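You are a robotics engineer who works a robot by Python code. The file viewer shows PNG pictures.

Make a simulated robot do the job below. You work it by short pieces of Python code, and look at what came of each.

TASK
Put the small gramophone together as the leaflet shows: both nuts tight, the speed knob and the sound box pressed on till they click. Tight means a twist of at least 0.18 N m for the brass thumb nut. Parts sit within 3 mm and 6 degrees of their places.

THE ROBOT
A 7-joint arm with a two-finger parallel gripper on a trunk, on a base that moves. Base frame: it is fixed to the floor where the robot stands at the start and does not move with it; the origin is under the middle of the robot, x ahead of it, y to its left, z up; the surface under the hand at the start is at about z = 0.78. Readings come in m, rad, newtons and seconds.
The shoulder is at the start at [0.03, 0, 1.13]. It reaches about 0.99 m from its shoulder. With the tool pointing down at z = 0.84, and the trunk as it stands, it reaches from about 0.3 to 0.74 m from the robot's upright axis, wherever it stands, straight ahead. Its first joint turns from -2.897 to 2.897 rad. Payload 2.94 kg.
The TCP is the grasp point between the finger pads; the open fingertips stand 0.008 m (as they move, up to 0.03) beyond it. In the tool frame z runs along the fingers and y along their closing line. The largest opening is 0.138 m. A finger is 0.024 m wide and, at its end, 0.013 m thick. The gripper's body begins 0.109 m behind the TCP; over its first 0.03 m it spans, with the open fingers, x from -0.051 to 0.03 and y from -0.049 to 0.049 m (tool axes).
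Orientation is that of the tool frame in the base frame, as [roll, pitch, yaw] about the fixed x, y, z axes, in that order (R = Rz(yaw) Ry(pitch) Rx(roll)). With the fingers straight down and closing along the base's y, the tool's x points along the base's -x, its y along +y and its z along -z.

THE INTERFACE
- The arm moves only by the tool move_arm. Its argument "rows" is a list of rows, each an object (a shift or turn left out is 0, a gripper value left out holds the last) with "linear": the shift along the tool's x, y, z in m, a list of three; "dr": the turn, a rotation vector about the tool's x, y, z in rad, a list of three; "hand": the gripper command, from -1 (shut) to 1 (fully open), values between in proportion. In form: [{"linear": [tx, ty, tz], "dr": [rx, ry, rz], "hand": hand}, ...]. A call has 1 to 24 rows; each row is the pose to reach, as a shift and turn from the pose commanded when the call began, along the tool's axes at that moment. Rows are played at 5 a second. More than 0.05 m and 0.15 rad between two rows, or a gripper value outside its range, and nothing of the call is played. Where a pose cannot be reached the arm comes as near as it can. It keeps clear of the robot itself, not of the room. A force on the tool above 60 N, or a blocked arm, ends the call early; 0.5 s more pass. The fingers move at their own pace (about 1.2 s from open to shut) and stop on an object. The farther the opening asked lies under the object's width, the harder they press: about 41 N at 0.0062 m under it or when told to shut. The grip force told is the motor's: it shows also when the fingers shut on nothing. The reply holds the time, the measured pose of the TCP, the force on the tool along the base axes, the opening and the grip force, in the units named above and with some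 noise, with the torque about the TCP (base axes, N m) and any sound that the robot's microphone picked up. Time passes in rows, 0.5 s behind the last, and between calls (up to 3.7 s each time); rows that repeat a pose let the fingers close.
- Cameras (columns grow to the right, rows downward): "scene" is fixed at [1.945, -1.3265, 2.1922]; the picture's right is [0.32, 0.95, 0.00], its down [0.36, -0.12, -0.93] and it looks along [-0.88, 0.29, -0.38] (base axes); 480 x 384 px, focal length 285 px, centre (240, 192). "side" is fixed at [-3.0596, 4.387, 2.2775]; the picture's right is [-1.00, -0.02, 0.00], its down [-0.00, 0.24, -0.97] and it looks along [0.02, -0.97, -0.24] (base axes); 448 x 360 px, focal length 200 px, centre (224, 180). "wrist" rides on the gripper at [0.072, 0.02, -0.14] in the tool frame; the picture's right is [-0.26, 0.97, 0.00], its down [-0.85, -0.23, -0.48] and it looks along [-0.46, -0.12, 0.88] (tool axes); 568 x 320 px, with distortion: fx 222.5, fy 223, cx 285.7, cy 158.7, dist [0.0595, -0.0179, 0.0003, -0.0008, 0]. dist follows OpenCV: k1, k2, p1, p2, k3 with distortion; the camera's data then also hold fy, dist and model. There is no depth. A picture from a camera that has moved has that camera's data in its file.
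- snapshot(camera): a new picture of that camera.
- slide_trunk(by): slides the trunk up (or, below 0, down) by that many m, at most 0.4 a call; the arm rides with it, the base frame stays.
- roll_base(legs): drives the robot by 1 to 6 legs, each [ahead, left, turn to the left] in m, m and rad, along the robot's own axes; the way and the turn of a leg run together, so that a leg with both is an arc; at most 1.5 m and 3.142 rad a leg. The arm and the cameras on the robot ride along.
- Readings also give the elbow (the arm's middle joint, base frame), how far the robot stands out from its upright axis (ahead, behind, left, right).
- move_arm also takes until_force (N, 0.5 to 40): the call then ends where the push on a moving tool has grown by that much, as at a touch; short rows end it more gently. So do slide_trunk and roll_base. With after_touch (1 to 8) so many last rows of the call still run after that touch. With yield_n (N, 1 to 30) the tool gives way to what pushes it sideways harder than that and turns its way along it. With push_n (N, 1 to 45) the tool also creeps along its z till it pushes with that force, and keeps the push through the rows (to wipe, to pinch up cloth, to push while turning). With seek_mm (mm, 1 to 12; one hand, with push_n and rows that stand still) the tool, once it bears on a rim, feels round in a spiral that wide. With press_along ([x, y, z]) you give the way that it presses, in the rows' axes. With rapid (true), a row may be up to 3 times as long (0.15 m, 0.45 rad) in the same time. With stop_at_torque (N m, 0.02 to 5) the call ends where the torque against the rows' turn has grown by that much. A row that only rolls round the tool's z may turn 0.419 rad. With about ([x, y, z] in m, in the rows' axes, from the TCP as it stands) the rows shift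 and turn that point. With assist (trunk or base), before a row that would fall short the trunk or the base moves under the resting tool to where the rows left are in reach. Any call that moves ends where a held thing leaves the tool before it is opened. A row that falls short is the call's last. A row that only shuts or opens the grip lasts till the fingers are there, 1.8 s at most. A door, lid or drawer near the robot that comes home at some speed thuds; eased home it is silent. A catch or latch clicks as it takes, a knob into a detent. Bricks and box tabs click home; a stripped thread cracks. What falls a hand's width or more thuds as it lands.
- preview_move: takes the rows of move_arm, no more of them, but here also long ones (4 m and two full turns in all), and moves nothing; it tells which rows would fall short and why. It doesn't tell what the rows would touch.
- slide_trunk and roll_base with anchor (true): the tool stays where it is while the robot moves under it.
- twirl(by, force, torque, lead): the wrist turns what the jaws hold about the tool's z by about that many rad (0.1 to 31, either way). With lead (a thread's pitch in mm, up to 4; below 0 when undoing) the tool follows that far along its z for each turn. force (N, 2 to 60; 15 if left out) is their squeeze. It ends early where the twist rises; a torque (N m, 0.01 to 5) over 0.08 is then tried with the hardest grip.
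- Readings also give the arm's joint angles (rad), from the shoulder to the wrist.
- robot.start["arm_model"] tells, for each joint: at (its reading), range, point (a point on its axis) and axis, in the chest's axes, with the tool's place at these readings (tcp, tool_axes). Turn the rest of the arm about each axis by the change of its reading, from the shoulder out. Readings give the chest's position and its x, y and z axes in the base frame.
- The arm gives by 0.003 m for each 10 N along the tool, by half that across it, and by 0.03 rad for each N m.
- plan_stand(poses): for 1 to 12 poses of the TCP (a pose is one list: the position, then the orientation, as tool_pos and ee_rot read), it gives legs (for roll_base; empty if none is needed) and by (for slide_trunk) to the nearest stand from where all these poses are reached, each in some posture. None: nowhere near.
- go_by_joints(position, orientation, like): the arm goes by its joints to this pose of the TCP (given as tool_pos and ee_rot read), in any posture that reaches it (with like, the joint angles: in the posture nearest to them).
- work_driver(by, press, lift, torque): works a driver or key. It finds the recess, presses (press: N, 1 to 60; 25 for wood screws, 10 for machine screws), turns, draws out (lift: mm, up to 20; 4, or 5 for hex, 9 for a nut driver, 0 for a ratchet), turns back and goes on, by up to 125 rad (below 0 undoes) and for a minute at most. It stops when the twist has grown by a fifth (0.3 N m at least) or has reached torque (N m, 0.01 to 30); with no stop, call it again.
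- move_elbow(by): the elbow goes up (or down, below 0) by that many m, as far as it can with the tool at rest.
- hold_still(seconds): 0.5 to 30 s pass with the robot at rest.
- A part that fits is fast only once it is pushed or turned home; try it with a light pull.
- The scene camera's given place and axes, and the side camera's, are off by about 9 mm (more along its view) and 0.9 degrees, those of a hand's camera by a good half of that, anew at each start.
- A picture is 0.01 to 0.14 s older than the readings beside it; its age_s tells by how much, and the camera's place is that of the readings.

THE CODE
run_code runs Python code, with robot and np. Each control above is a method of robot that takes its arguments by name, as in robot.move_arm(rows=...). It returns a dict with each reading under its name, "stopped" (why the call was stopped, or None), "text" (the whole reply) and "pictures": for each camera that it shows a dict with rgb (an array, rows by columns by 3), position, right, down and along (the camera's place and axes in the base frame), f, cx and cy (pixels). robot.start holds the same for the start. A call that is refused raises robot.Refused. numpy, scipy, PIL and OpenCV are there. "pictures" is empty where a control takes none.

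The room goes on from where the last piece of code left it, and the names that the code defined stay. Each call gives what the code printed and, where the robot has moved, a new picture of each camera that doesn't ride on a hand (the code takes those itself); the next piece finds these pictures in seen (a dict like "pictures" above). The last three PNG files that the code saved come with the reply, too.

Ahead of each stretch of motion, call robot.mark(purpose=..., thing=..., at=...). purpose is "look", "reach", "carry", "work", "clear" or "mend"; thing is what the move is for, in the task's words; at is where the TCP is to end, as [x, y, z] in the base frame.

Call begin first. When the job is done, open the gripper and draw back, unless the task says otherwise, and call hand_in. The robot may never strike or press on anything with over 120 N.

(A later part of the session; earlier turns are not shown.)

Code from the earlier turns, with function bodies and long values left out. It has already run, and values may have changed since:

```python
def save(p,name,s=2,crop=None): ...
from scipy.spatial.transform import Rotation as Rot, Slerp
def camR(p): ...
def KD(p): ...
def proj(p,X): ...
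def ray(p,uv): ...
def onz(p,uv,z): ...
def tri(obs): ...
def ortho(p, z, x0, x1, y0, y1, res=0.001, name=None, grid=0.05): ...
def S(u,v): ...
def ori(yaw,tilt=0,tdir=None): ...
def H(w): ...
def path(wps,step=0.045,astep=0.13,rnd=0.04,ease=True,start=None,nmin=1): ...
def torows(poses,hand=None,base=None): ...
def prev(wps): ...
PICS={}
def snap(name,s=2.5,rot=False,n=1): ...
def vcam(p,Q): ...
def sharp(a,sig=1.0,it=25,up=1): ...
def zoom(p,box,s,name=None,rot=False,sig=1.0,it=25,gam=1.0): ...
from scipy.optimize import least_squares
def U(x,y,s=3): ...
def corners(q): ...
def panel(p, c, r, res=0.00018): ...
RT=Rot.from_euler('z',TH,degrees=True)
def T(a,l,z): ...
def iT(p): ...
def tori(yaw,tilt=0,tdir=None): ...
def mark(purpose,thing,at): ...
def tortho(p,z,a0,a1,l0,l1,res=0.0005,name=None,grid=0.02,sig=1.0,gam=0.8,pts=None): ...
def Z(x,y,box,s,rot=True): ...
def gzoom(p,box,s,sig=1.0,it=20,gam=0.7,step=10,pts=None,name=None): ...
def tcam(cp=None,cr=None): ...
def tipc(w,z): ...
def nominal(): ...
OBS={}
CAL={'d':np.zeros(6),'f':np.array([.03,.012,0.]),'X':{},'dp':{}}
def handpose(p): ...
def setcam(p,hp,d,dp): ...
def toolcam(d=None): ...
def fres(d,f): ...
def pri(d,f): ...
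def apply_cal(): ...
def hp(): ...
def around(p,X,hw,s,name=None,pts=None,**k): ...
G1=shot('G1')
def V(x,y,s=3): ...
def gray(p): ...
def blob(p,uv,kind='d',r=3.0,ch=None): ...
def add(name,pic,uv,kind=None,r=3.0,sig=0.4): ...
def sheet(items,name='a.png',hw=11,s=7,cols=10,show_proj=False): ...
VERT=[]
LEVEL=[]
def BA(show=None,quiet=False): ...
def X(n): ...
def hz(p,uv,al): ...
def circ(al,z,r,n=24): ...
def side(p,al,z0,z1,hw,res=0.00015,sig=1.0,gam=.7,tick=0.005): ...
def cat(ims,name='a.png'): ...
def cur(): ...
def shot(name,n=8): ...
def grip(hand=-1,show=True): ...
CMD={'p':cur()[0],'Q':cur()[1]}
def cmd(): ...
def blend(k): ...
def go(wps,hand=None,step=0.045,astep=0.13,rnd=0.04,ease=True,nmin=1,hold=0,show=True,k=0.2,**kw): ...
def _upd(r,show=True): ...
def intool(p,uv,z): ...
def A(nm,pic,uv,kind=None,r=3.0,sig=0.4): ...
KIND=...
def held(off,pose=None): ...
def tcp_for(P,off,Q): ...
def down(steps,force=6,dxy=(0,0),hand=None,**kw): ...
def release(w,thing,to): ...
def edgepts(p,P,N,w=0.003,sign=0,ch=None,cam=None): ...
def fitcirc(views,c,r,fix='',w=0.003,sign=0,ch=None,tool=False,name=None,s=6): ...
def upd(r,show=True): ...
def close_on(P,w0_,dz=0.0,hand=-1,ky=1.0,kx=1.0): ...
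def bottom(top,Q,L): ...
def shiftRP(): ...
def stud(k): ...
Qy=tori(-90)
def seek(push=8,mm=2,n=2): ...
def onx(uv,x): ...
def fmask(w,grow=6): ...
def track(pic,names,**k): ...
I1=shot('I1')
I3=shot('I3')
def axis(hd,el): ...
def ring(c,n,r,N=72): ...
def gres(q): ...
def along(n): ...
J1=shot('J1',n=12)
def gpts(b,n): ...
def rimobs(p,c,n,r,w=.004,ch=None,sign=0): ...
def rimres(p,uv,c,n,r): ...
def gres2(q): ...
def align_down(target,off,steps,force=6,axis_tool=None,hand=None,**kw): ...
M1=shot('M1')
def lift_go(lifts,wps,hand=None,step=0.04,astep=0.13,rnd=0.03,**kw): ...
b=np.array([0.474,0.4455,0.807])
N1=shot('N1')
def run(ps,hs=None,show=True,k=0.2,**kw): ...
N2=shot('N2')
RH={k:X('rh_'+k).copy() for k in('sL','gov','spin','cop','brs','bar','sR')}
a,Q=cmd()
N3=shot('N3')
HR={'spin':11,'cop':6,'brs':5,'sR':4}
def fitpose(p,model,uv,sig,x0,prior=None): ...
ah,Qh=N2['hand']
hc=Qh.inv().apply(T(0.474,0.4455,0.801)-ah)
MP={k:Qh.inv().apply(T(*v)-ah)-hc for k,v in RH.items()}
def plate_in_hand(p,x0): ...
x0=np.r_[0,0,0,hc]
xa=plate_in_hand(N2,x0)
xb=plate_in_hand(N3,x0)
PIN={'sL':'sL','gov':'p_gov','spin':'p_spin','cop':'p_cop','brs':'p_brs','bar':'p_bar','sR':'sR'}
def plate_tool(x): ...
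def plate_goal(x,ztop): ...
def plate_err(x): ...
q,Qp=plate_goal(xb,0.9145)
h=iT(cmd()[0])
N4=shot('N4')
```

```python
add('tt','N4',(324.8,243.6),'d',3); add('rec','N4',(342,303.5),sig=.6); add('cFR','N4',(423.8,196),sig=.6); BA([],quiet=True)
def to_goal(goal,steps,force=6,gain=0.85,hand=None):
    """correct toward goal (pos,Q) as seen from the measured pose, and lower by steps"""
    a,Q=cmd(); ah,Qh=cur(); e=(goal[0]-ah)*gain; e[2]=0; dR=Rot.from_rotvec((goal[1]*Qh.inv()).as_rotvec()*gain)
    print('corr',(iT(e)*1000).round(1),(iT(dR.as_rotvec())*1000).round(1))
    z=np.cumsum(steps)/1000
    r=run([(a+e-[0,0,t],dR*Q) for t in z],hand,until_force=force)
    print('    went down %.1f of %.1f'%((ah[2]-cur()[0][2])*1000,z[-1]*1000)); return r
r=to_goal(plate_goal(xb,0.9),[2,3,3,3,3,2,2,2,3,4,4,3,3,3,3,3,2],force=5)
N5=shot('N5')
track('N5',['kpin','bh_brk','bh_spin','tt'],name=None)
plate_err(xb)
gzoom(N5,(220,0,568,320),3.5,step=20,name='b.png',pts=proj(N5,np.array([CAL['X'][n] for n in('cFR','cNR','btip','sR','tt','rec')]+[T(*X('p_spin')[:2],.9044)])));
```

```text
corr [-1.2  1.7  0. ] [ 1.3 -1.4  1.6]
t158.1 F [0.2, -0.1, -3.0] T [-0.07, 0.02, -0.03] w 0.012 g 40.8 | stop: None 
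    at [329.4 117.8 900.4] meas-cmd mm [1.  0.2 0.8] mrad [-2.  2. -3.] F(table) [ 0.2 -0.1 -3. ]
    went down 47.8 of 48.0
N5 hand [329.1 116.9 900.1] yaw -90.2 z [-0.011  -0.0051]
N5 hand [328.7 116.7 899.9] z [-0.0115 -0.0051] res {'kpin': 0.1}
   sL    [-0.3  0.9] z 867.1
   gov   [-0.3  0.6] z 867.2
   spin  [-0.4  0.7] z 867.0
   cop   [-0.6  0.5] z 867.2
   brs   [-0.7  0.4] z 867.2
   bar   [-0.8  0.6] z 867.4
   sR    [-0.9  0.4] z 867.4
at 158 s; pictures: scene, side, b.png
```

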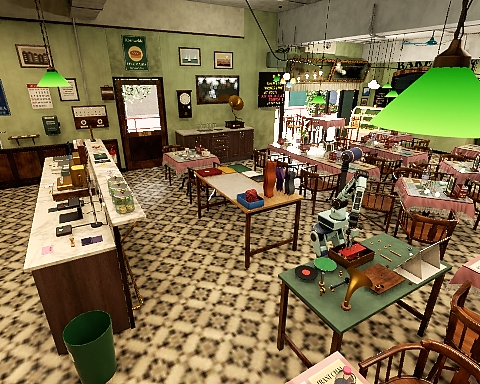

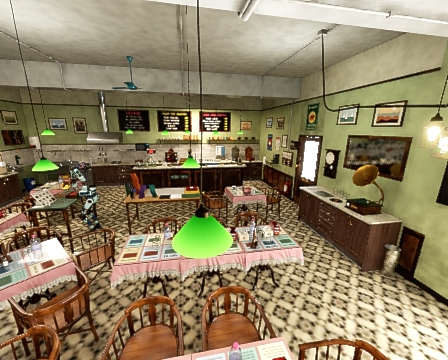

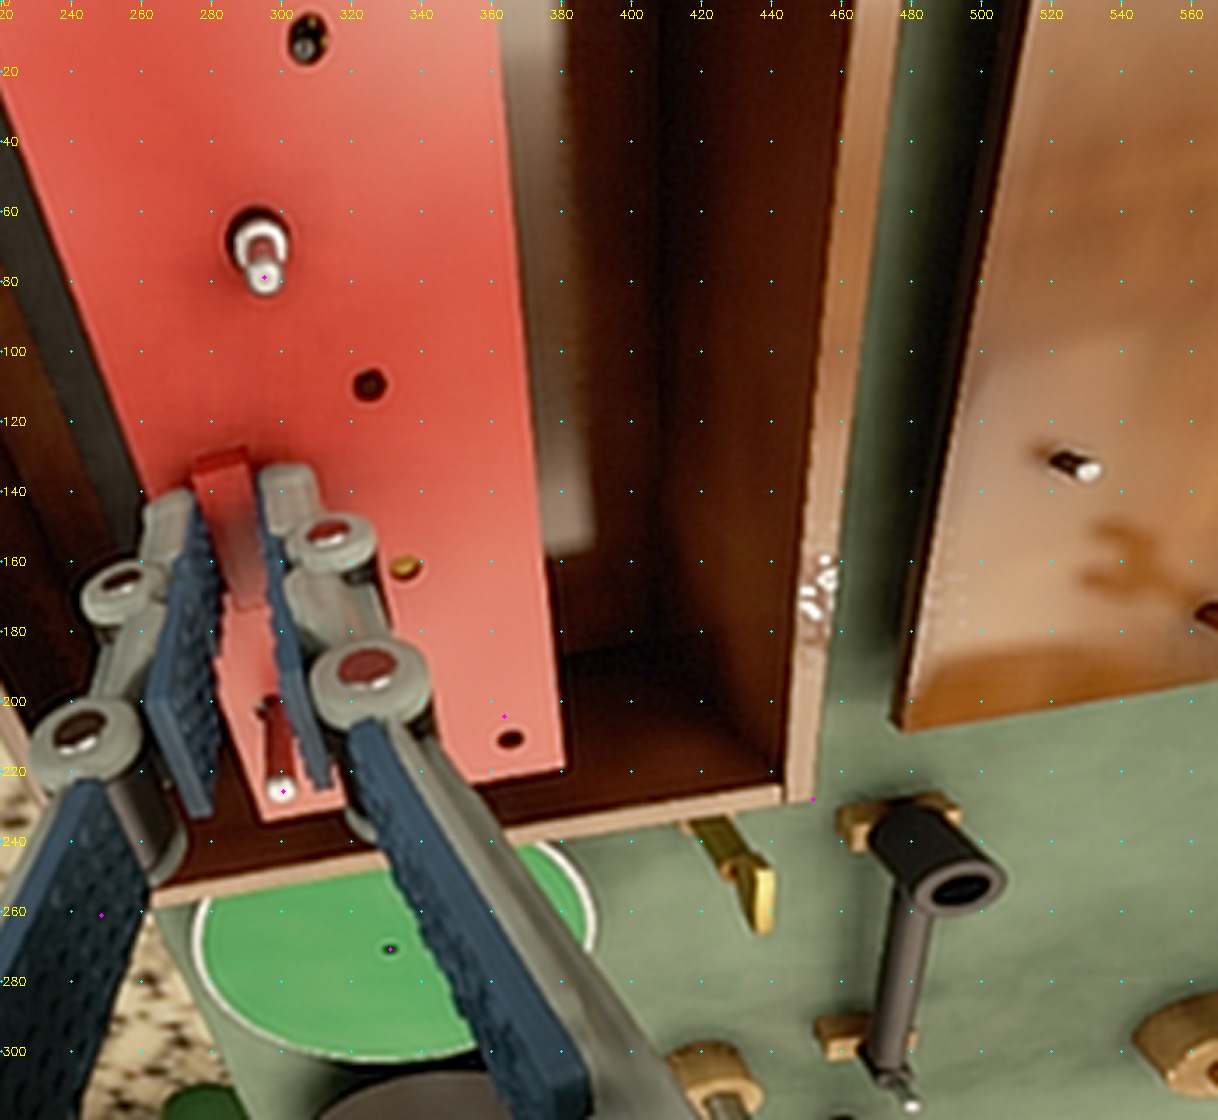

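```python
r=to_goal(plate_goal(xb,0.9),[1,2,2,1.5,1.5,1.5,1.5,1.5,1.5,1.5,1.5,1.5,1.2,1.2,1.2,1.2,1.2,1.2,1.2],force=7,gain=0.8)
N6=shot('N6')
track('N6',['kpin','bh_brk','tt'],name=None)
plate_err(xb)
gzoom(N6,(220,0,480,260),4,step=20,name='b.png');
```

```text
corr [ 0.5 -0.6  0. ] [ 1.2 -0.5  2.5]
t162.1 F [-1.2, -0.5, 2.8] T [-0.16, -0.12, -0.07] w 0.012 g 41.1 | stop: None 
    at [327.  117.4 875.5] meas-cmd mm [-2.1  0.3  2.6] mrad [ 0. -6.  1.] F(table) [-1.3 -0.3  2.8]
    went down 24.4 of 26.9
N6 hand [326.8 116.1 875.5] yaw -89.8 z [-0.0041 -0.0014]
N6 hand [327.5 116.5 875.9] z [-0.0034 -0.0014] res {'kpin': 0.2}
   sL    [-2.3  0.8] z 843.6
   gov   [-2.   0.8] z 843.8
   spin  [-1.8  0.8] z 843.4
   cop   [-1.7  0.7] z 843.5
   brs   [-1.4  0.6] z 843.4
   bar   [-1.2  0.4] z 843.1
   sR    [-1.1  0.7] z 843.5
at 162 s; pictures: scene, side, b.png
```

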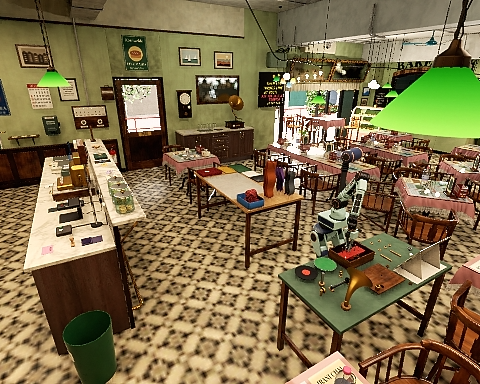

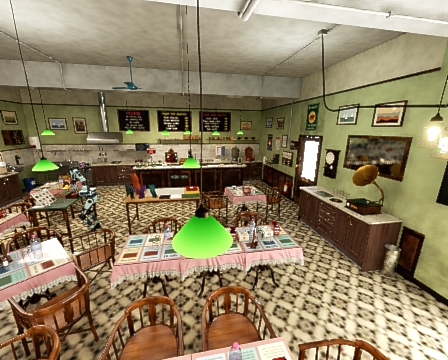

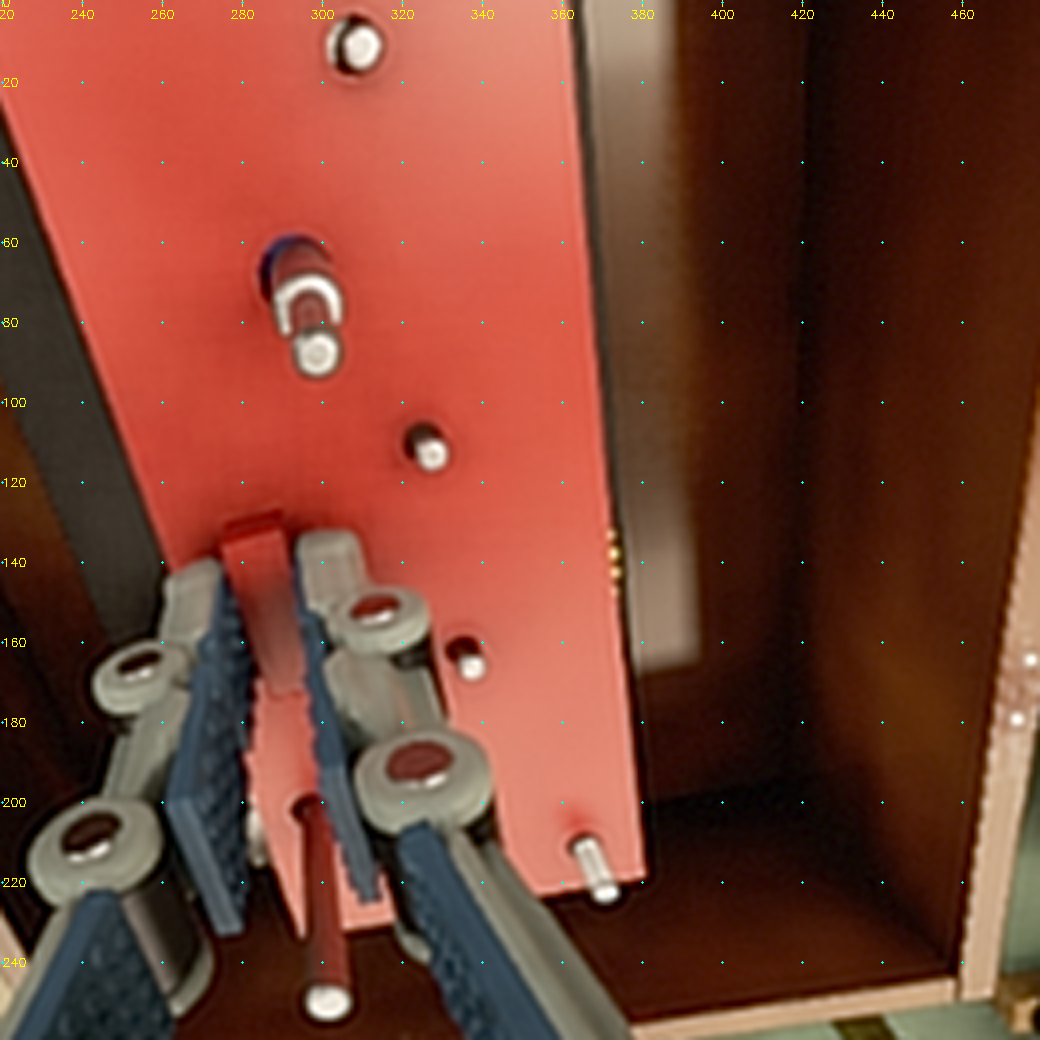

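```python
for k in RH:
    OBS['o_'+k]=OBS.pop('rh_'+k); CAL['X']['o_'+k]=CAL['X'].pop('rh_'+k)
LEVEL[:]=[tuple('o_'+n[3:] if n.startswith('rh_') else n for n in g) for g in LEVEL]
new=[]
A('nut2','w0',V(1173,320,2.5),'d',2.0,.5); A('nut2','D3',V(1116,750,2.5),None,2,1.0); A('nut2','H3',V(1071,741,2.5),None,2,1.0); LEVEL.append(('nut1','nut2'))
for nm,obs in {'lTR':[('L1',U(1368,175)),('L2',Z(1199,6,(40,0,300,300),5))],'lBR':[('L1',U(1371,912)),('C1',V(1186,646)),('D3',V(1186,590,2.5)),('I1',V(710,706,2.5)),('w0',V(1205,128,2.5))],
    'lBL':[('L1',U(327,922)),('B',U(407,255)),('G1',V(1022,830))],'lTL':[('L1',U(327,168)),('L2',Z(147,14,(280,0,540,300),5))]}.items():
    for pic,uv in obs: A(nm,pic,uv,sig=1.0)
sheet(new,'b.png',cols=15,s=5)
BA(['nut1','nut2','lTR','lBR','lBL','lTL'])
cn=fitcirc([(N1,0,360),(N3,0,360),(I3,0,360),(J1,0,360)],X('nut1'),0.0135,w=.002,ch=(.5,.5,0),sign=-1)
cat([side(G1,X('nut1'),.765,.805,.022,.00012),side(N1,X('nut1'),.765,.805,.022,.00012),side(I1,X('nut1'),.765,.805,.022,.00012),side(M1,X('nut1'),.765,.805,.022,.00012)])
```

```text
cal [  6.27   1.72   7.36   7.45 -11.58   4.53  28.43  11.8    0.78] sd [0.3 0.2 0.4 0.7 0.9 0.8 0.7 0.2 0.2] rms 0.37
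nut1      [576.1 305.1 792.2] sd [0.3 0.3 0.5] w0:0.2 G1:0.1 C1:0.1 C2:0.1 D1:0.1 D3:0.2 E1:0.1 E2:0.2 F1:0.1 F2:0.1 H3:0.2 I3:0.0 J1:0.1 J2:0.2 K1:0.0 K2:0.0 K4:0.4 M3:0.1 N1:0.0 N2:0.1
nut2      [790.5 260.8 792.1] sd [1.4 1.1 0.6] w0:0.2 D3:1.0 H3:0.8
lTR       [ 771.5  305.6 1043.7] sd [8.  4.1 1. ] L1:0.9 L2:0.6
lBR       [623.5 303.8 783.6] sd [1.1 0.8 1.2] L1:0.2 C1:0.7 D3:0.7 I1:0.3 w0:0.5
lBL       [623.3 725.9 781.4] sd [1.6 1.8 2.2] L1:0.7 B:0.8 G1:0.2
lTL       [ 770.1  722.7 1045.4] sd [5.5 6.3 0.9] L1:0.1 L2:0.1
circle [575.75 305.14 792.26  13.55] mad 0.34 576
at 162 s; pictures: b.png, a.png
```

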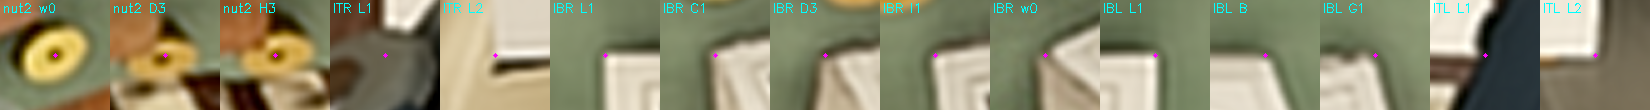

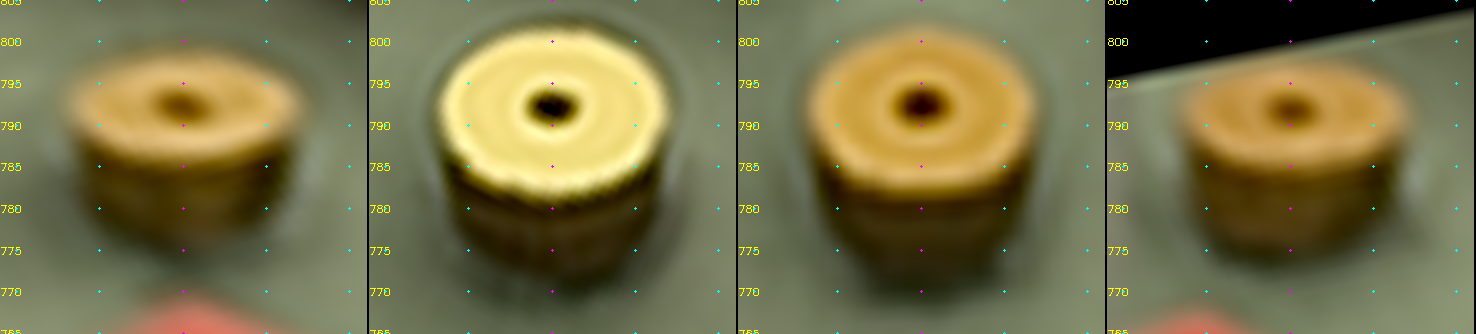

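```python
h=iT(cmd()[0]); b=X('nut1').copy()
release(0.028,'red plate',T(h[0],h[1],0.95))
N7=shot('N7',n=6)
mark('reach','thumb nut',T(b[0],b[1],0.812))
go([(T(h[0],h[1],0.96),Qy),(T(b[0]-.02,b[1]-0.01,0.935),Qy),(T(b[0],b[1],0.86),Qy),(T(b[0],b[1],0.83),Qy),(T(b[0],b[1],0.818),Qy)],hand=H(0.042),rnd=0.03)
O1=shot('O1')
cat([gzoom(N7,(220,0,420,260),3,step=20),gzoom(O1,(150,0,568,320),2.6,step=20)],'b.png')
KIND['nut1']=('d',3)
track('O1',['nut1','kpin','bh_spin','bh_brk','btip'],show=['nut1'])
```

```text
N7 hand [327.8 117.1 875.6] yaw -89.9 z [-0.0059 -0.0019]
t166.2 F [0.5, -0.4, 0.0] T [0.03, -0.02, -0.04] w 0.0425 g 0.0 | stop: None 
    at [575.4 308.  818.1] meas-cmd mm [-0.6  2.9  0.1] mrad [4. 3. 3.] F(table) [ 0.4 -0.5  0. ]
O1 hand [575.  306.6 817.2] yaw -89.8 z [-0.0025  0.0031]
nut1      [576.  305.2 792.1] sd [0.3 0.3 0.5] w0:0.2 G1:0.1 C1:0.1 C2:0.1 D1:0.1 D3:0.2 E1:0.1 E2:0.2 F1:0.1 F2:0.1 H3:0.2 I3:0.0 J1:0.1 J2:0.2 K1:0.1 K2:0.1 K4:0.4 M3:0.1 N1:0.0 N2:0.1 O1:0.1
O1 hand [575.1 306.2 817.4] z [-0.0025  0.003 ] res {'nut1': 0.1}
at 166 s; pictures: scene, side, b.png, a.png
```

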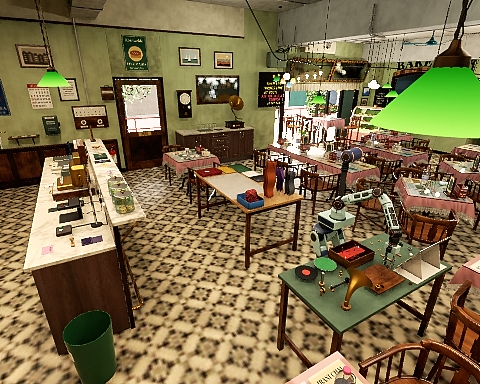

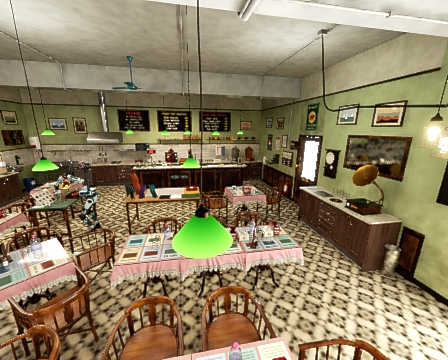

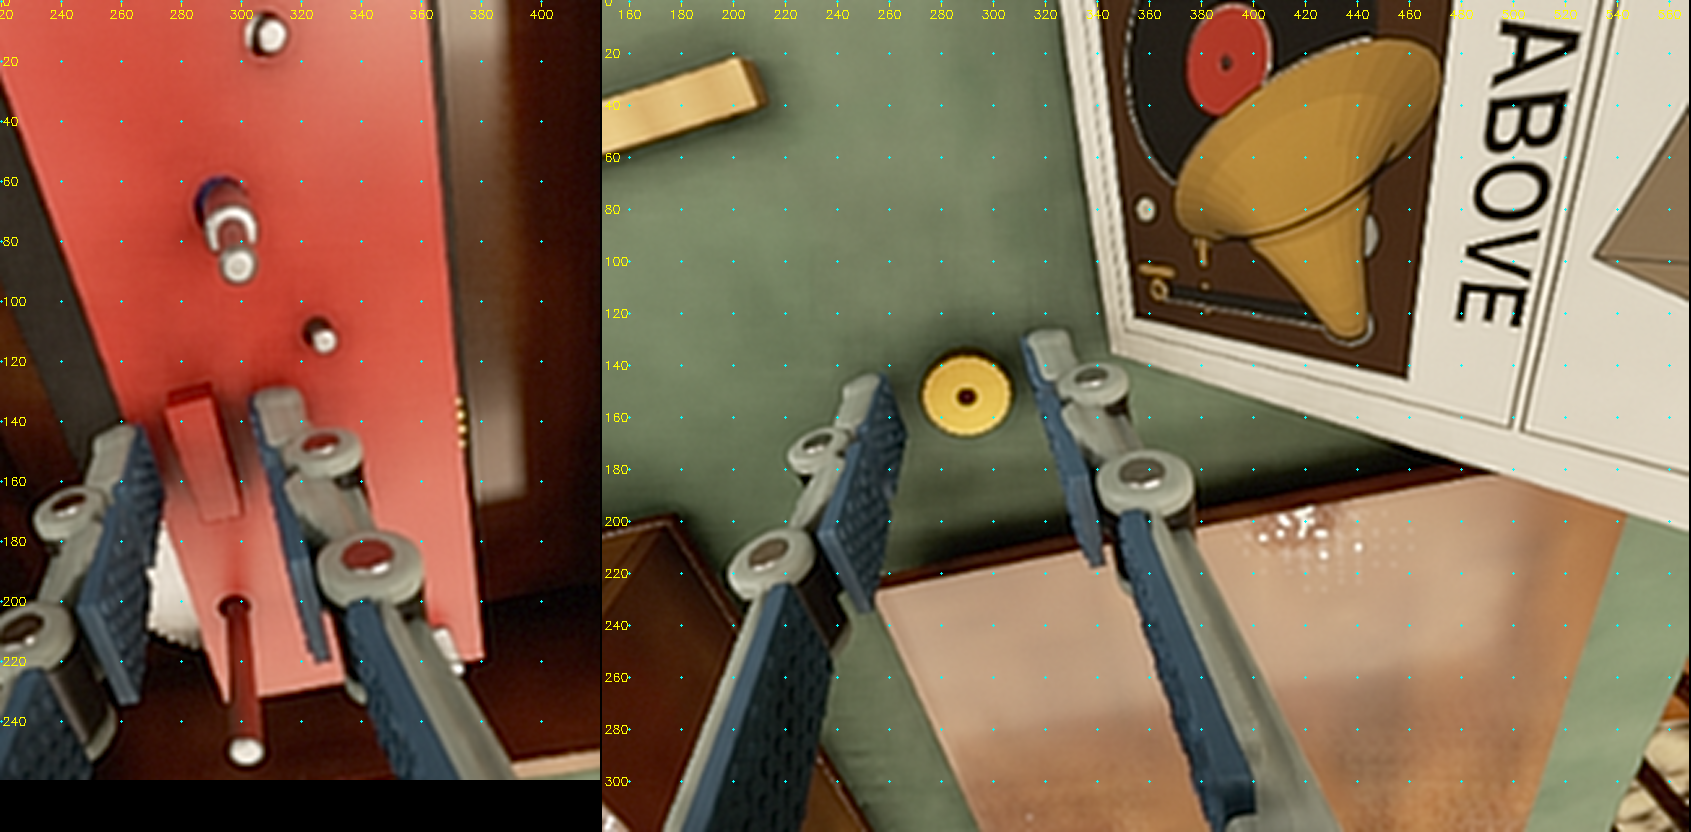

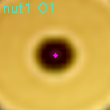

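```python
def settle_close(P,zt,w0_,hand=-1,gain=0.8,n=2):
    """finish the approach so that P lies on the tool's axis, zt ahead of the TCP, then close"""
    a,Q=cmd(); ah,Qh=cur(); d=Qh.inv().apply(T(*P)-ah)-[0,0,zt]; print('offset in tool',(d*1000).round(1))
    s=Qh.apply(d*[gain,gain,1])
    return run([(a+s*min((i+1)/n,1),Q) for i in range(n+4)],[H(w0_)]*(n-1)+[H(w0_-0.004),H(w0_-0.008),hand,hand,hand],k=0.3)
settle_close(X('nut1'),0.0198,0.042,hand=H(0.021))
O2=shot('O2')
zt=O2['hand'][0][2]-X('nut1')[2]
c=blob(O2,(288.5,155.5),'d',4); print(c,intool(O2,c,zt)*1000)
gzoom(O2,(250,120,330,190),8,name='b.png');
```

```text
offset in tool [-1.2  1.   5.5]
t168.0 F [-0.1, 0.6, -0.3] T [-0.01, 0.0, 0.0] w 0.0243 g 15.4 | stop: None 
    at [576.5 306.4 811.4] meas-cmd mm [-0.2  1.7 -1.2] mrad [3. 1. 2.] F(table) [-0.  -0.   0.2]
O2 hand [576.6 304.9 811.4] yaw -89.8 z [-0.0016  0.0032]
[288.1572 154.1912] [ 0.647   0.0052 19.2796]
at 168 s; pictures: scene, side, b.png
```

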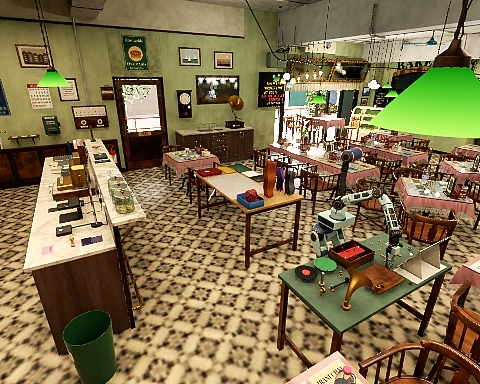

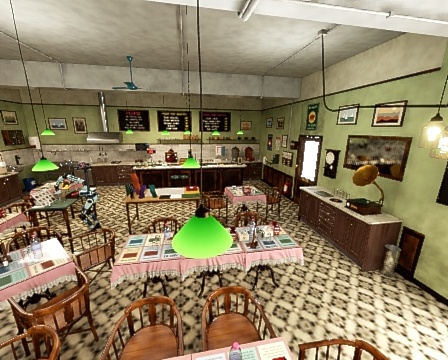

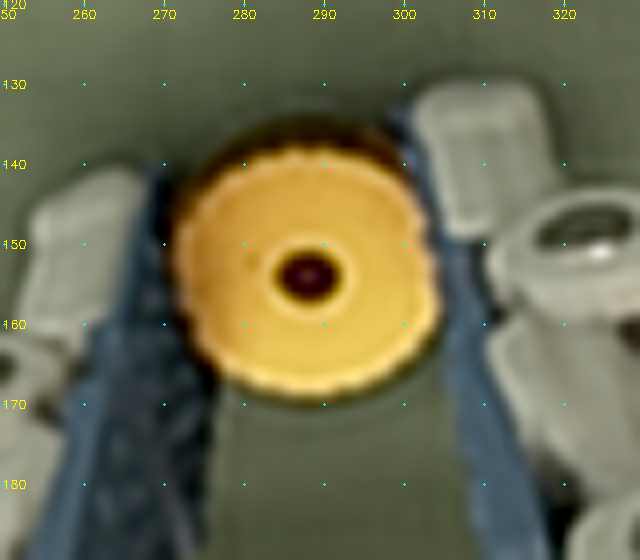

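```python
off=intool(O2,c,zt)+[0,0,0.014]; OBS['nut1_old']=OBS.pop('nut1'); CAL['X']['nut1_old']=CAL['X'].pop('nut1'); LEVEL.remove(('nut1','nut2')); LEVEL.append(('nut1_old','nut2'))
h=iT(cmd()[0]); q=tcp_for(X('sL')+[0,0,.006],off,Qy)
mark('carry','thumb nut',q-[0,0,0.008])
lift_go([8],[(T(h[0]-.015,h[1]-.003,0.93),Qy),(q+[0,0,0.033],Qy),(q+[0,0,0.01],Qy),(q,Qy)],hand=H(0.0195))
O3=shot('O3')
gzoom(O3,(140,0,520,300),3.5,step=20,name='b.png',pts=proj(O3,np.array([CAL['X'][n] for n in('cFL','cNL','cFR','cNR','sL','btip','p_gov','sR')])))
print(held(off)*1000,X('sL')*1000)
```

```text
t170.9 F [0.5, -0.2, -0.5] T [0.03, -0.01, -0.02] w 0.0241 g 23.4 | stop: None 
    at [334.1 240.3 899.9] meas-cmd mm [-0.7 -0.9  2.4] mrad [4. 2. 2.] F(table) [ 0.5 -0.3 -0.5]
O3 hand [334.4 239.8 900.2] yaw -89.8 z [-0.0023  0.0031]
[334.3234 240.5657 866.91  ] [334.8209 241.8431 858.2346]
at 171 s; pictures: scene, side, b.png
```

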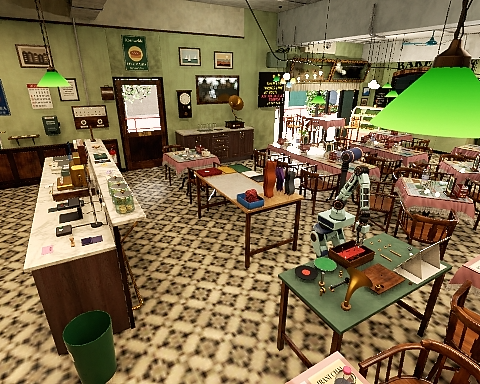

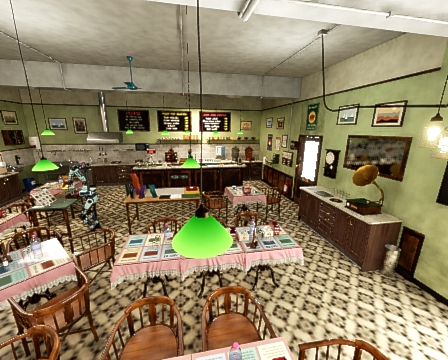

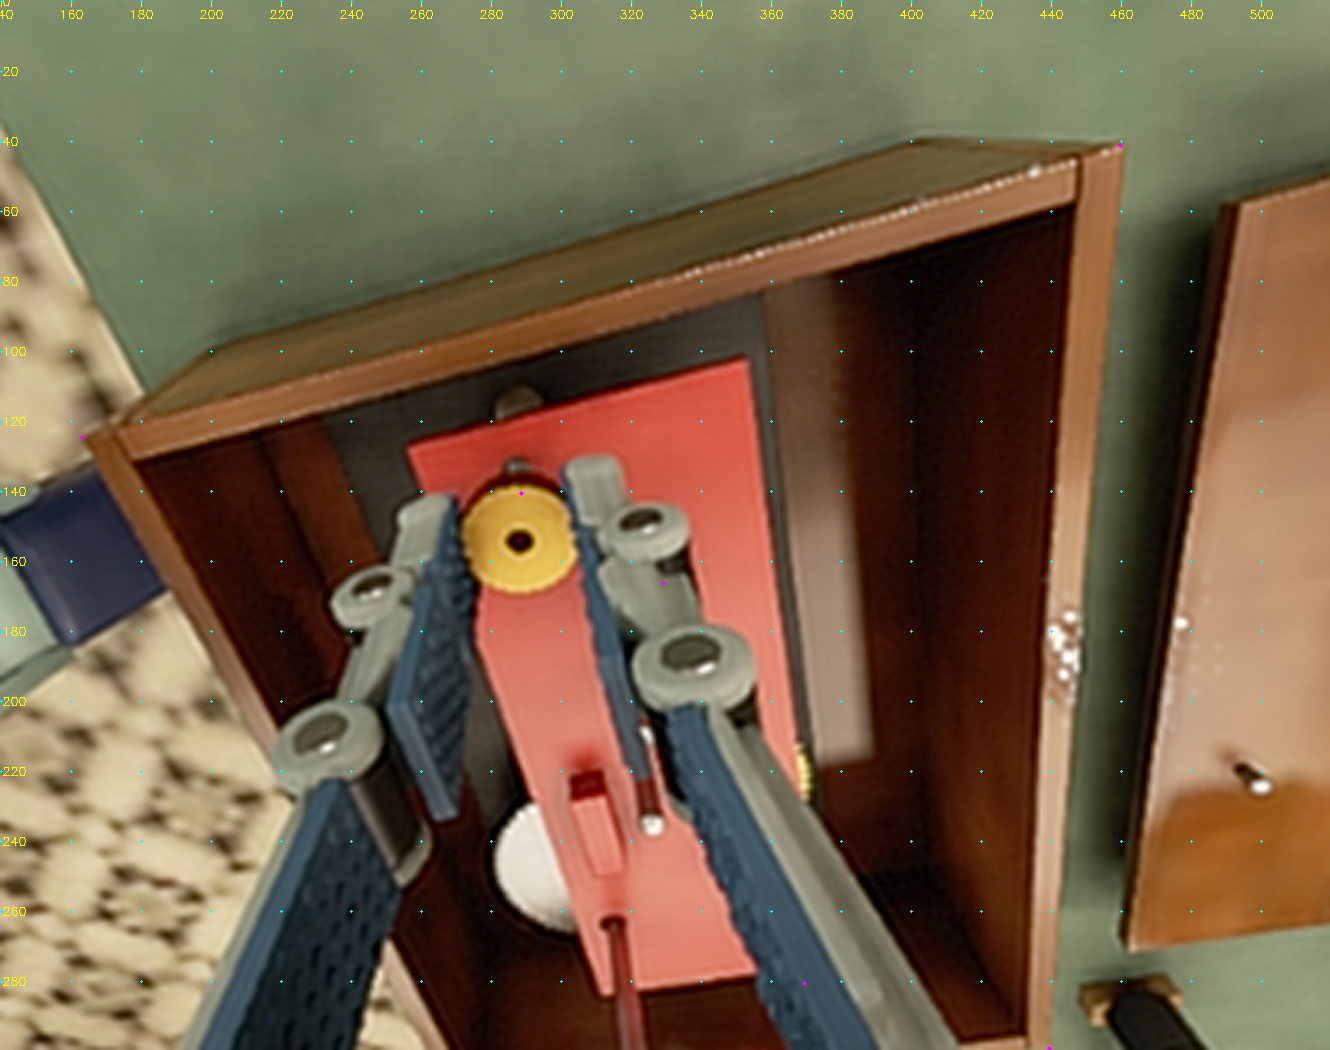

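```python
new=[]
A('cFL','O3',(460.3,41.0),sig=.6);A('cNL','O3',(163.3,124.8),sig=.6);A('kpin','O3',(499.8,224),'b',3.5)
A('stip','O3',(326,235.3),'b',4.5);A('stip','N7',(298.6,87.7),'b',7);A('stip','N6',(298.6,87.7),'b',7)
for pic in('N6','N7'):
    A('p_gov',pic,proj(PICS[pic],CAL['X']['p_gov']),'b',7);A('p_cop',pic,proj(PICS[pic],CAL['X']['p_cop']),'b',4.5)
A('p_brs','N6',proj(N6,CAL['X']['p_brs']),'b',4);A('sR','N6',(370.8,222.5),sig=.6)
VERT.append(('p_spin','stip')); KIND['stip']=('b',4.5)
sheet(new,'b.png',cols=15,s=5)
BA(['stip','sL','cFL','cNL'])
print(held(off)*1000,X('sL')*1000)
zr=X('cFL')[2]
for uv in [(177.8,131),(446.6,57.5),(300,97.8)]: print(iT(onz(O3,uv,zr))*1000)
s_=X('sL'); around(O3,s_,(30,22),10,'a.png',pts=[s_,[s_[0],s_[1],.8435],held(off)]);
```

```text
cal [  6.28   1.74   7.3    7.41 -11.45   4.61  28.45  11.8    0.8 ] sd [0.3 0.2 0.4 0.7 0.9 0.8 0.7 0.2 0.2] rms 0.38
stip      [348.2 173.8 905.3] sd [0.2 0.3 0.8] O3:0.1 N7:0.2 N6:0.2
sL        [334.8 241.9 858.2] sd [0.3 0.3 0.8] B:0.1 C1:0.1 C3:0.1 C2:0.2 E5:0.1
cFL       [461.8 283.3 863.8] sd [0.7 0.4 0.9] C1:1.5 E3:0.2 O3:0.0
cNL       [243.  283.3 863.8] sd [0.5 0.5 0.9] B:1.1 E3:0.3 O3:0.1
[334.1485 240.7878 866.6405] [334.8278 241.8685 858.1945]
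[251.3887 275.6897 863.846 ]
[454.29   275.4251 863.846 ]
[352.9248 276.1113 863.846 ]
at 171 s; pictures: b.png, a.png
```

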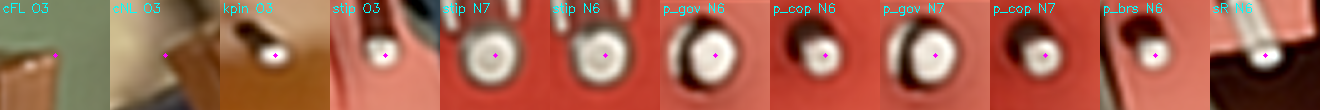

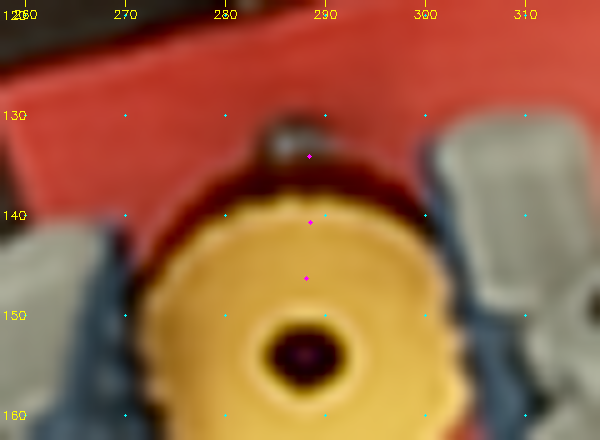

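```python
r=align_down(X('sL')+[-0.0002,-0.0002,0],off,[1.5,2,2,1.5,1.2,1.2,1.2,1.2,1.2,1.2,1.2,1.2,1.2],force=4)
O4=shot('O4'); around(O4,s_,(40,35),8,'a.png',pts=[s_,[s_[0],s_[1],.8435],held(off)]); print(held(off)*1000)
```

```text
error [ 0.5  0.9 -8.4] righting mrad [0. 0. 0.]
t174.3 F [-0.2, 1.0, 0.1] T [0.02, -0.01, 0.01] w 0.0241 g 23.7 | stop: stopped in row 13: the force on the tool changed by as much as was asked; the commanded pose now lies on the row's line, as far along as the tool got 
    at [334.3 241.7 880.5] meas-cmd mm [-0.9 -0.2  0. ] mrad [3. 1. 2.] F(table) [0.  1.  0.1]
    went down 19.4 of 17.8; held point [334.2 242.5 847.2]
O4 hand [335.  241.2 880. ] yaw -89.9 z [-0.0019  0.0035]
[334.9302 242.0122 846.7222]
at 174 s; pictures: scene, side, a.png
```

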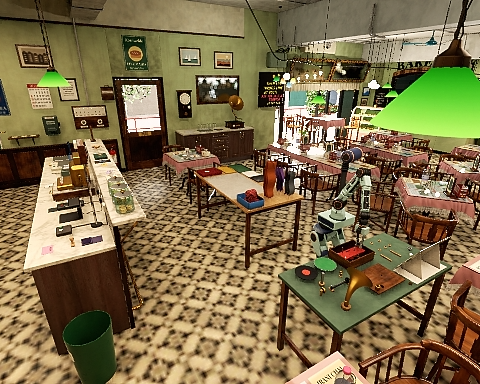

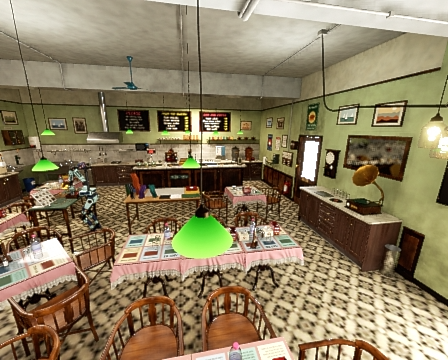

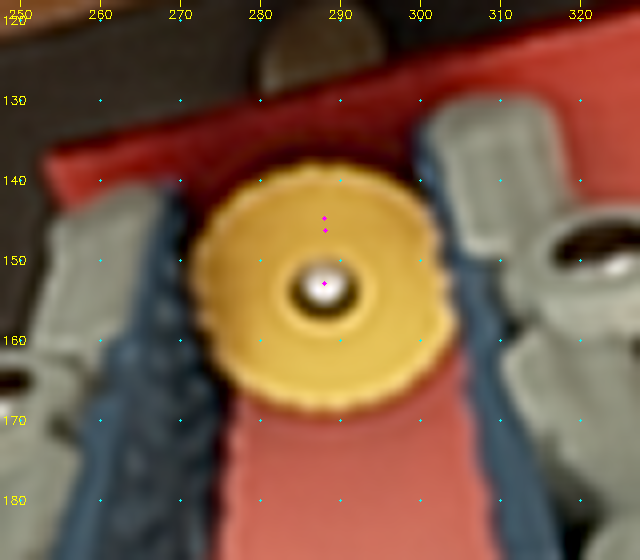

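```python
def twirl(by,**kw):
    z0=cur()[0].copy(); r=robot.twirl(by=by,**kw); upd(r); blend(1.0)
    M=(RT.inv()*cur()[1]).as_matrix()
    print('    at',(hp()*1000).round(1),'moved',(iT(cur()[0]-z0)*1000).round(1),'yaw %.1f'%np.degrees(np.arctan2(-M[0,1],M[1,1])),M[:2,2].round(4),r['joint angles']); return r
mark('work','thumb nut',cmd()[0]-[0,0,0.003])
r=twirl(6.3,force=15,torque=0.24,lead=1.0)
O5=shot('O5'); 
gzoom(O5,(140,20,460,300),3.5,step=20,name='b.png',pts=proj(O5,np.array([CAL['X'][n] for n in('cFL','cNL','cFR','cNR','sL','btip','p_gov','sR','stip','p_cop')])));
```

```text
t198.7 F [0.4, -0.4, 0.4] T [-0.02, -0.04, -0.02] w 0.037 g 0.1 | stop: None fingers rolled: 6.301 / strokes: 4
    at [334.9 242.5 878.4] moved [-0.1  1.3 -1.6] yaw -91.0 [-0.0097 -0.0038] [-0.363, 0.379, -0.586, 2.426, 0.476, 0.449, 0.967]
O5 hand [335.8 241.2 878.3] yaw -90.9 z [-0.009  -0.0041]
at 199 s; pictures: scene, side, b.png
```

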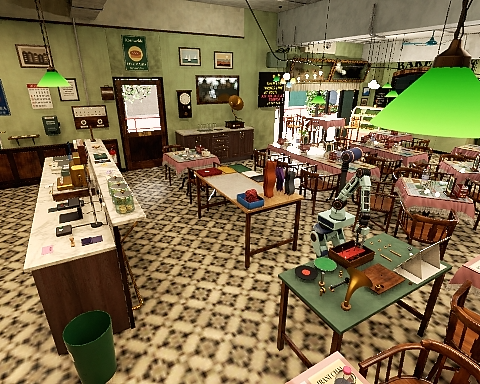

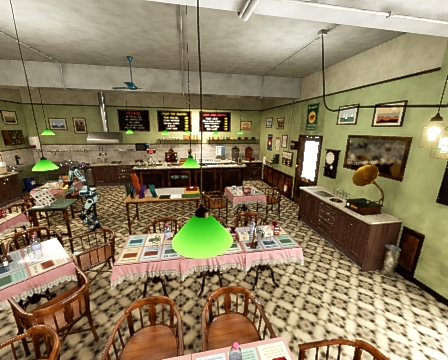

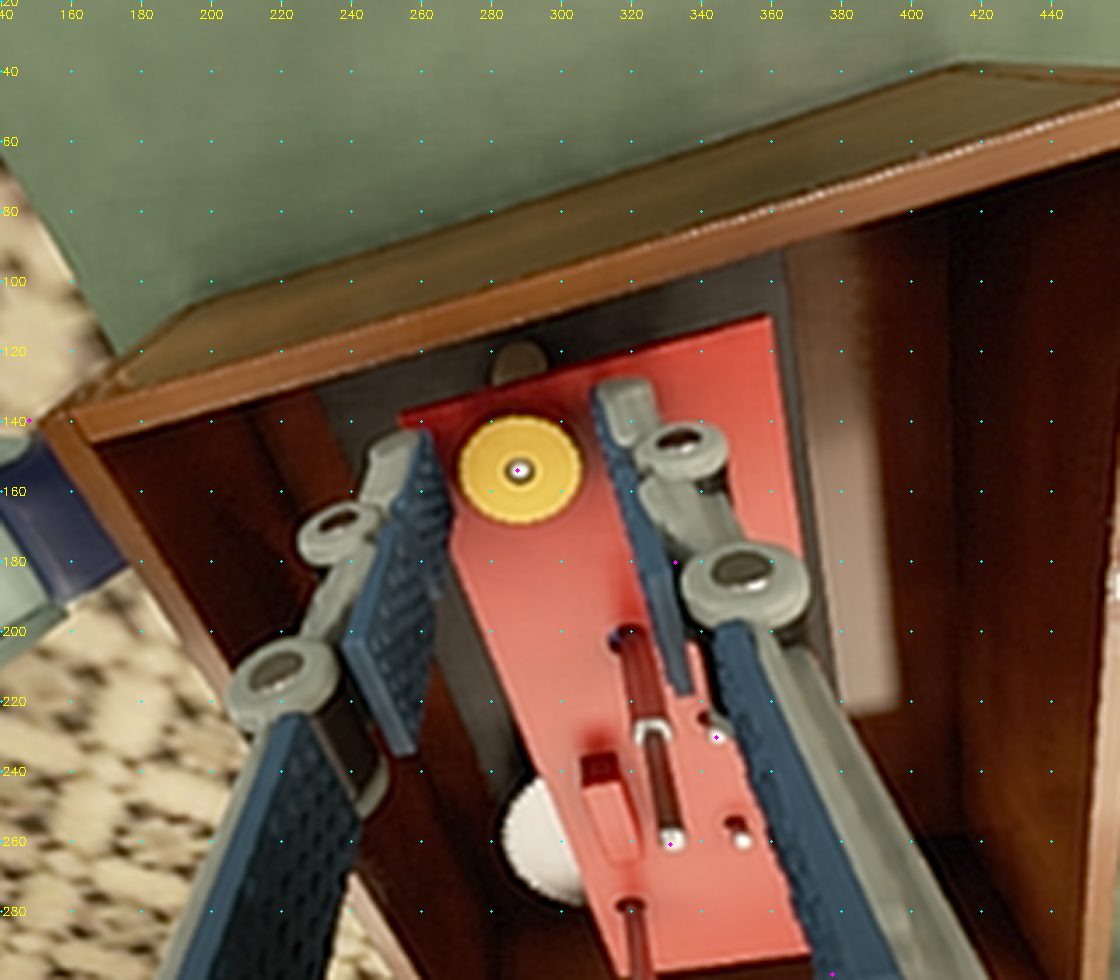

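```python
def nut_height(p,st,name=None):
    tipuv=blob(p,proj(p,CAL['X'][st]),'b',2.5,ch=sharp(p['f32'],.9,10)[...,2])
    s0=X(st); tp=iT(onz(p,tipuv,s0[2]))
    q=fitcirc([(p,0,360)],[tp[0],tp[1],s0[2]+.001],0.0130,fix='al',w=.003,ch=(.3,1,-.5),sign=-1)
    print('tip',tipuv.round(2),(tp*1000).round(1),'nut top above the tip %.2f'%((q[2]-s0[2])*1000))
nut_height(O4,'sL'); nut_height(O5,'sL')
cat([around(p,X('sL'),(25,25),12) for p in(O4,O5)])
```

```text
circle [334.74 241.26 858.98  13.32] mad 0.32 144
tip [288.12 153.53] [334.7 241.3 858.2] nut top above the tip 0.78
circle [335.46 241.4  858.43  13.37] mad 0.15 144
tip [288.1  154.11] [335.5 241.4 858.2] nut top above the tip 0.24
at 199 s; pictures: a.png
```

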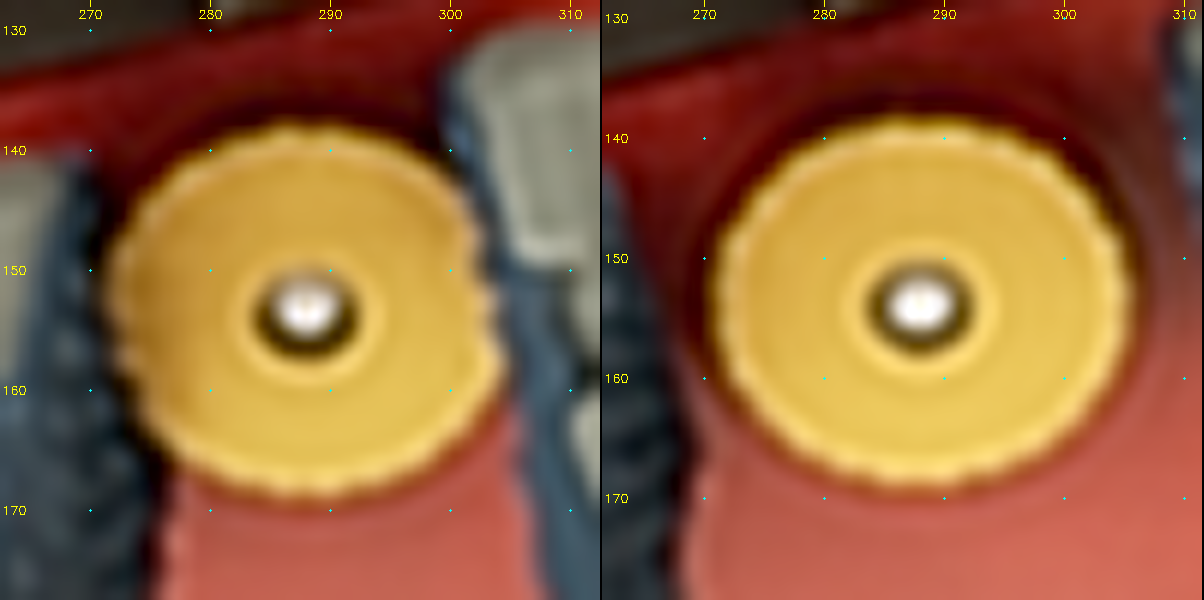

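```python
mark('work','thumb nut',cmd()[0]-[0,0,0.003])
r=twirl(20,force=15,torque=0.24,lead=1.0)
O6=shot('O6'); nut_height(O6,'sL')
gzoom(O6,(140,20,460,300),3.5,step=20,name='b.png',pts=proj(O6,np.array([CAL['X'][n] for n in('cFL','cNL','cFR','cNR','sL','btip','p_gov','sR','stip','p_cop')])));
```

```text
t251.1 F [-0.2, -0.4, -0.1] T [0.0, -0.01, 0.01] w 0.0361 g 0.0 | stop: the twist at the wrist rose to the torque asked for fingers rolled: 12.881 / strokes: 7
    at [335.  242.7 875.1] moved [-0.8  1.5 -3.2] yaw -75.4 [-0.0073 -0.0102] [-0.229, 0.36, -0.429, 2.429, 0.344, 0.41, 0.824]
O6 hand [334.6 241.7 875.2] yaw -75.3 z [-0.0064 -0.0105]
circle [334.45 241.69 857.29  13.3 ] mad 0.17 144
tip [288.3  156.19] [334.4 241.7 858.2] nut top above the tip -0.90
at 251 s; pictures: scene, side, b.png
```

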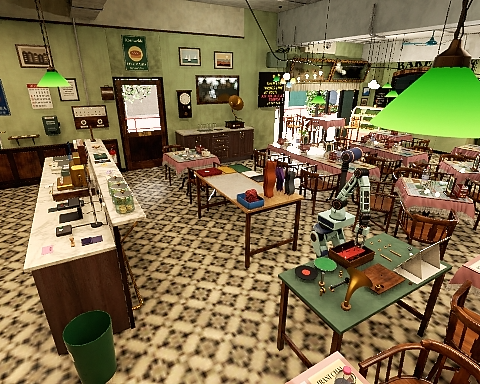

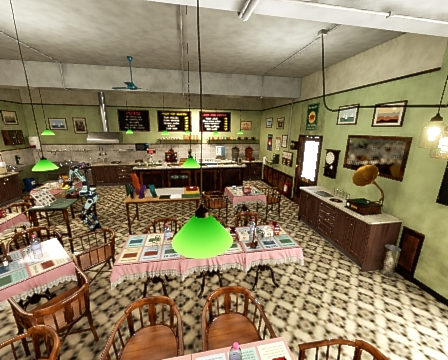

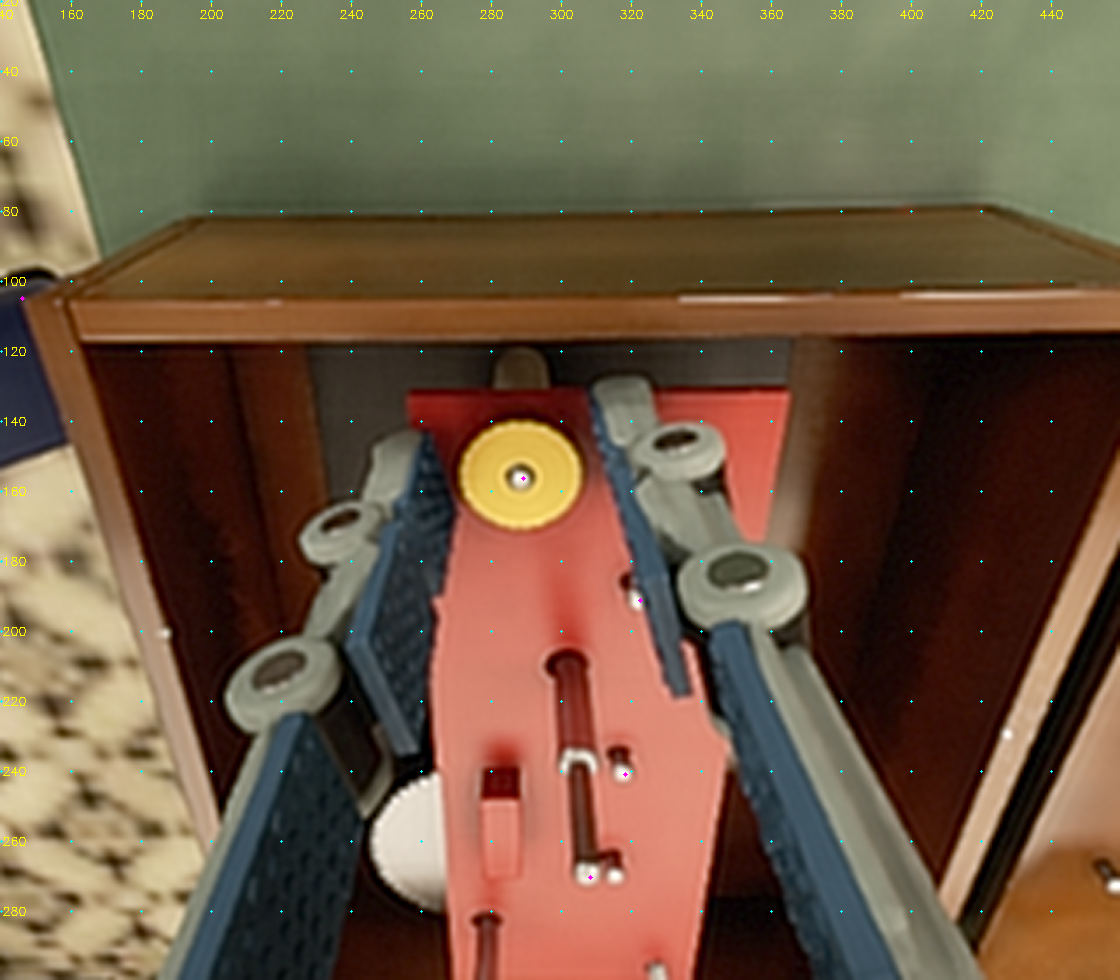

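```python
b=X('nut2').copy(); print(b)
def box_clear(p,Q):
    """least distance of a rough hull of hand and wrist to the leaflet's right edge"""
    E=np.linspace(CAL['X']['lBR'],CAL['X']['lTR']+T(.008,-.002,.004),60); e=Q.inv().apply(E-p); out=[]
    for (x0,x1,y,z0,z1) in [(-.015,.015,.045,-.11,.03),(-.051,.03,.049,-.14,-.109)]:
        d=np.maximum(np.maximum([x0,-y,z0]-e,e-[x1,y,z1]),0); out.append(np.linalg.norm(d,axis=1).min())
    d=np.c_[np.maximum(np.linalg.norm(e[:,:2],axis=1)-.055,0),np.maximum(np.maximum(-.33-e[:,2],e[:,2]+.14),0)]; out.append(np.linalg.norm(d,axis=1).min())
    return (np.array(out)*1000).round()
for yaw,tilt in [(40,20),(45,20),(50,22),(45,24),(55,24)]:
    Qn=tori(yaw,tilt); zt=Qn.apply([0,0,1.])
    g=T(b[0],b[1],0.7855)-zt*0.0265; pre=g-zt*0.05
    print(yaw,tilt,iT(g),box_clear(g,Qn),box_clear(pre,Qn),robot.preview_move(rows=torows([(T(.35,.24,.95),cmd()[1]),(T(.62,.2,.93),Qn),(pre,Qn),(g,Qn)],None,cmd()))['text'])
```

```text
[0.7905 0.2608 0.7922]
40 20 [0.7835 0.255  0.8104] [41. 24. 28.] [37. 17. 39.] every row is in reach
45 20 [0.7841 0.2544 0.8104] [44. 24. 33.] [41. 20. 43.] every row is in reach
50 22 [0.7841 0.2532 0.8101] [49. 27. 41.] [49. 28. 54.] every row is in reach
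45 24 [0.7828 0.2532 0.8097] [47. 26. 39.] [46. 29. 56.] every row is in reach
55 24 [0.7843 0.252  0.8097] [57. 33. 49.] [57. 38. 64.] every row is in reach
at 251 s; pictures: scene, side
```

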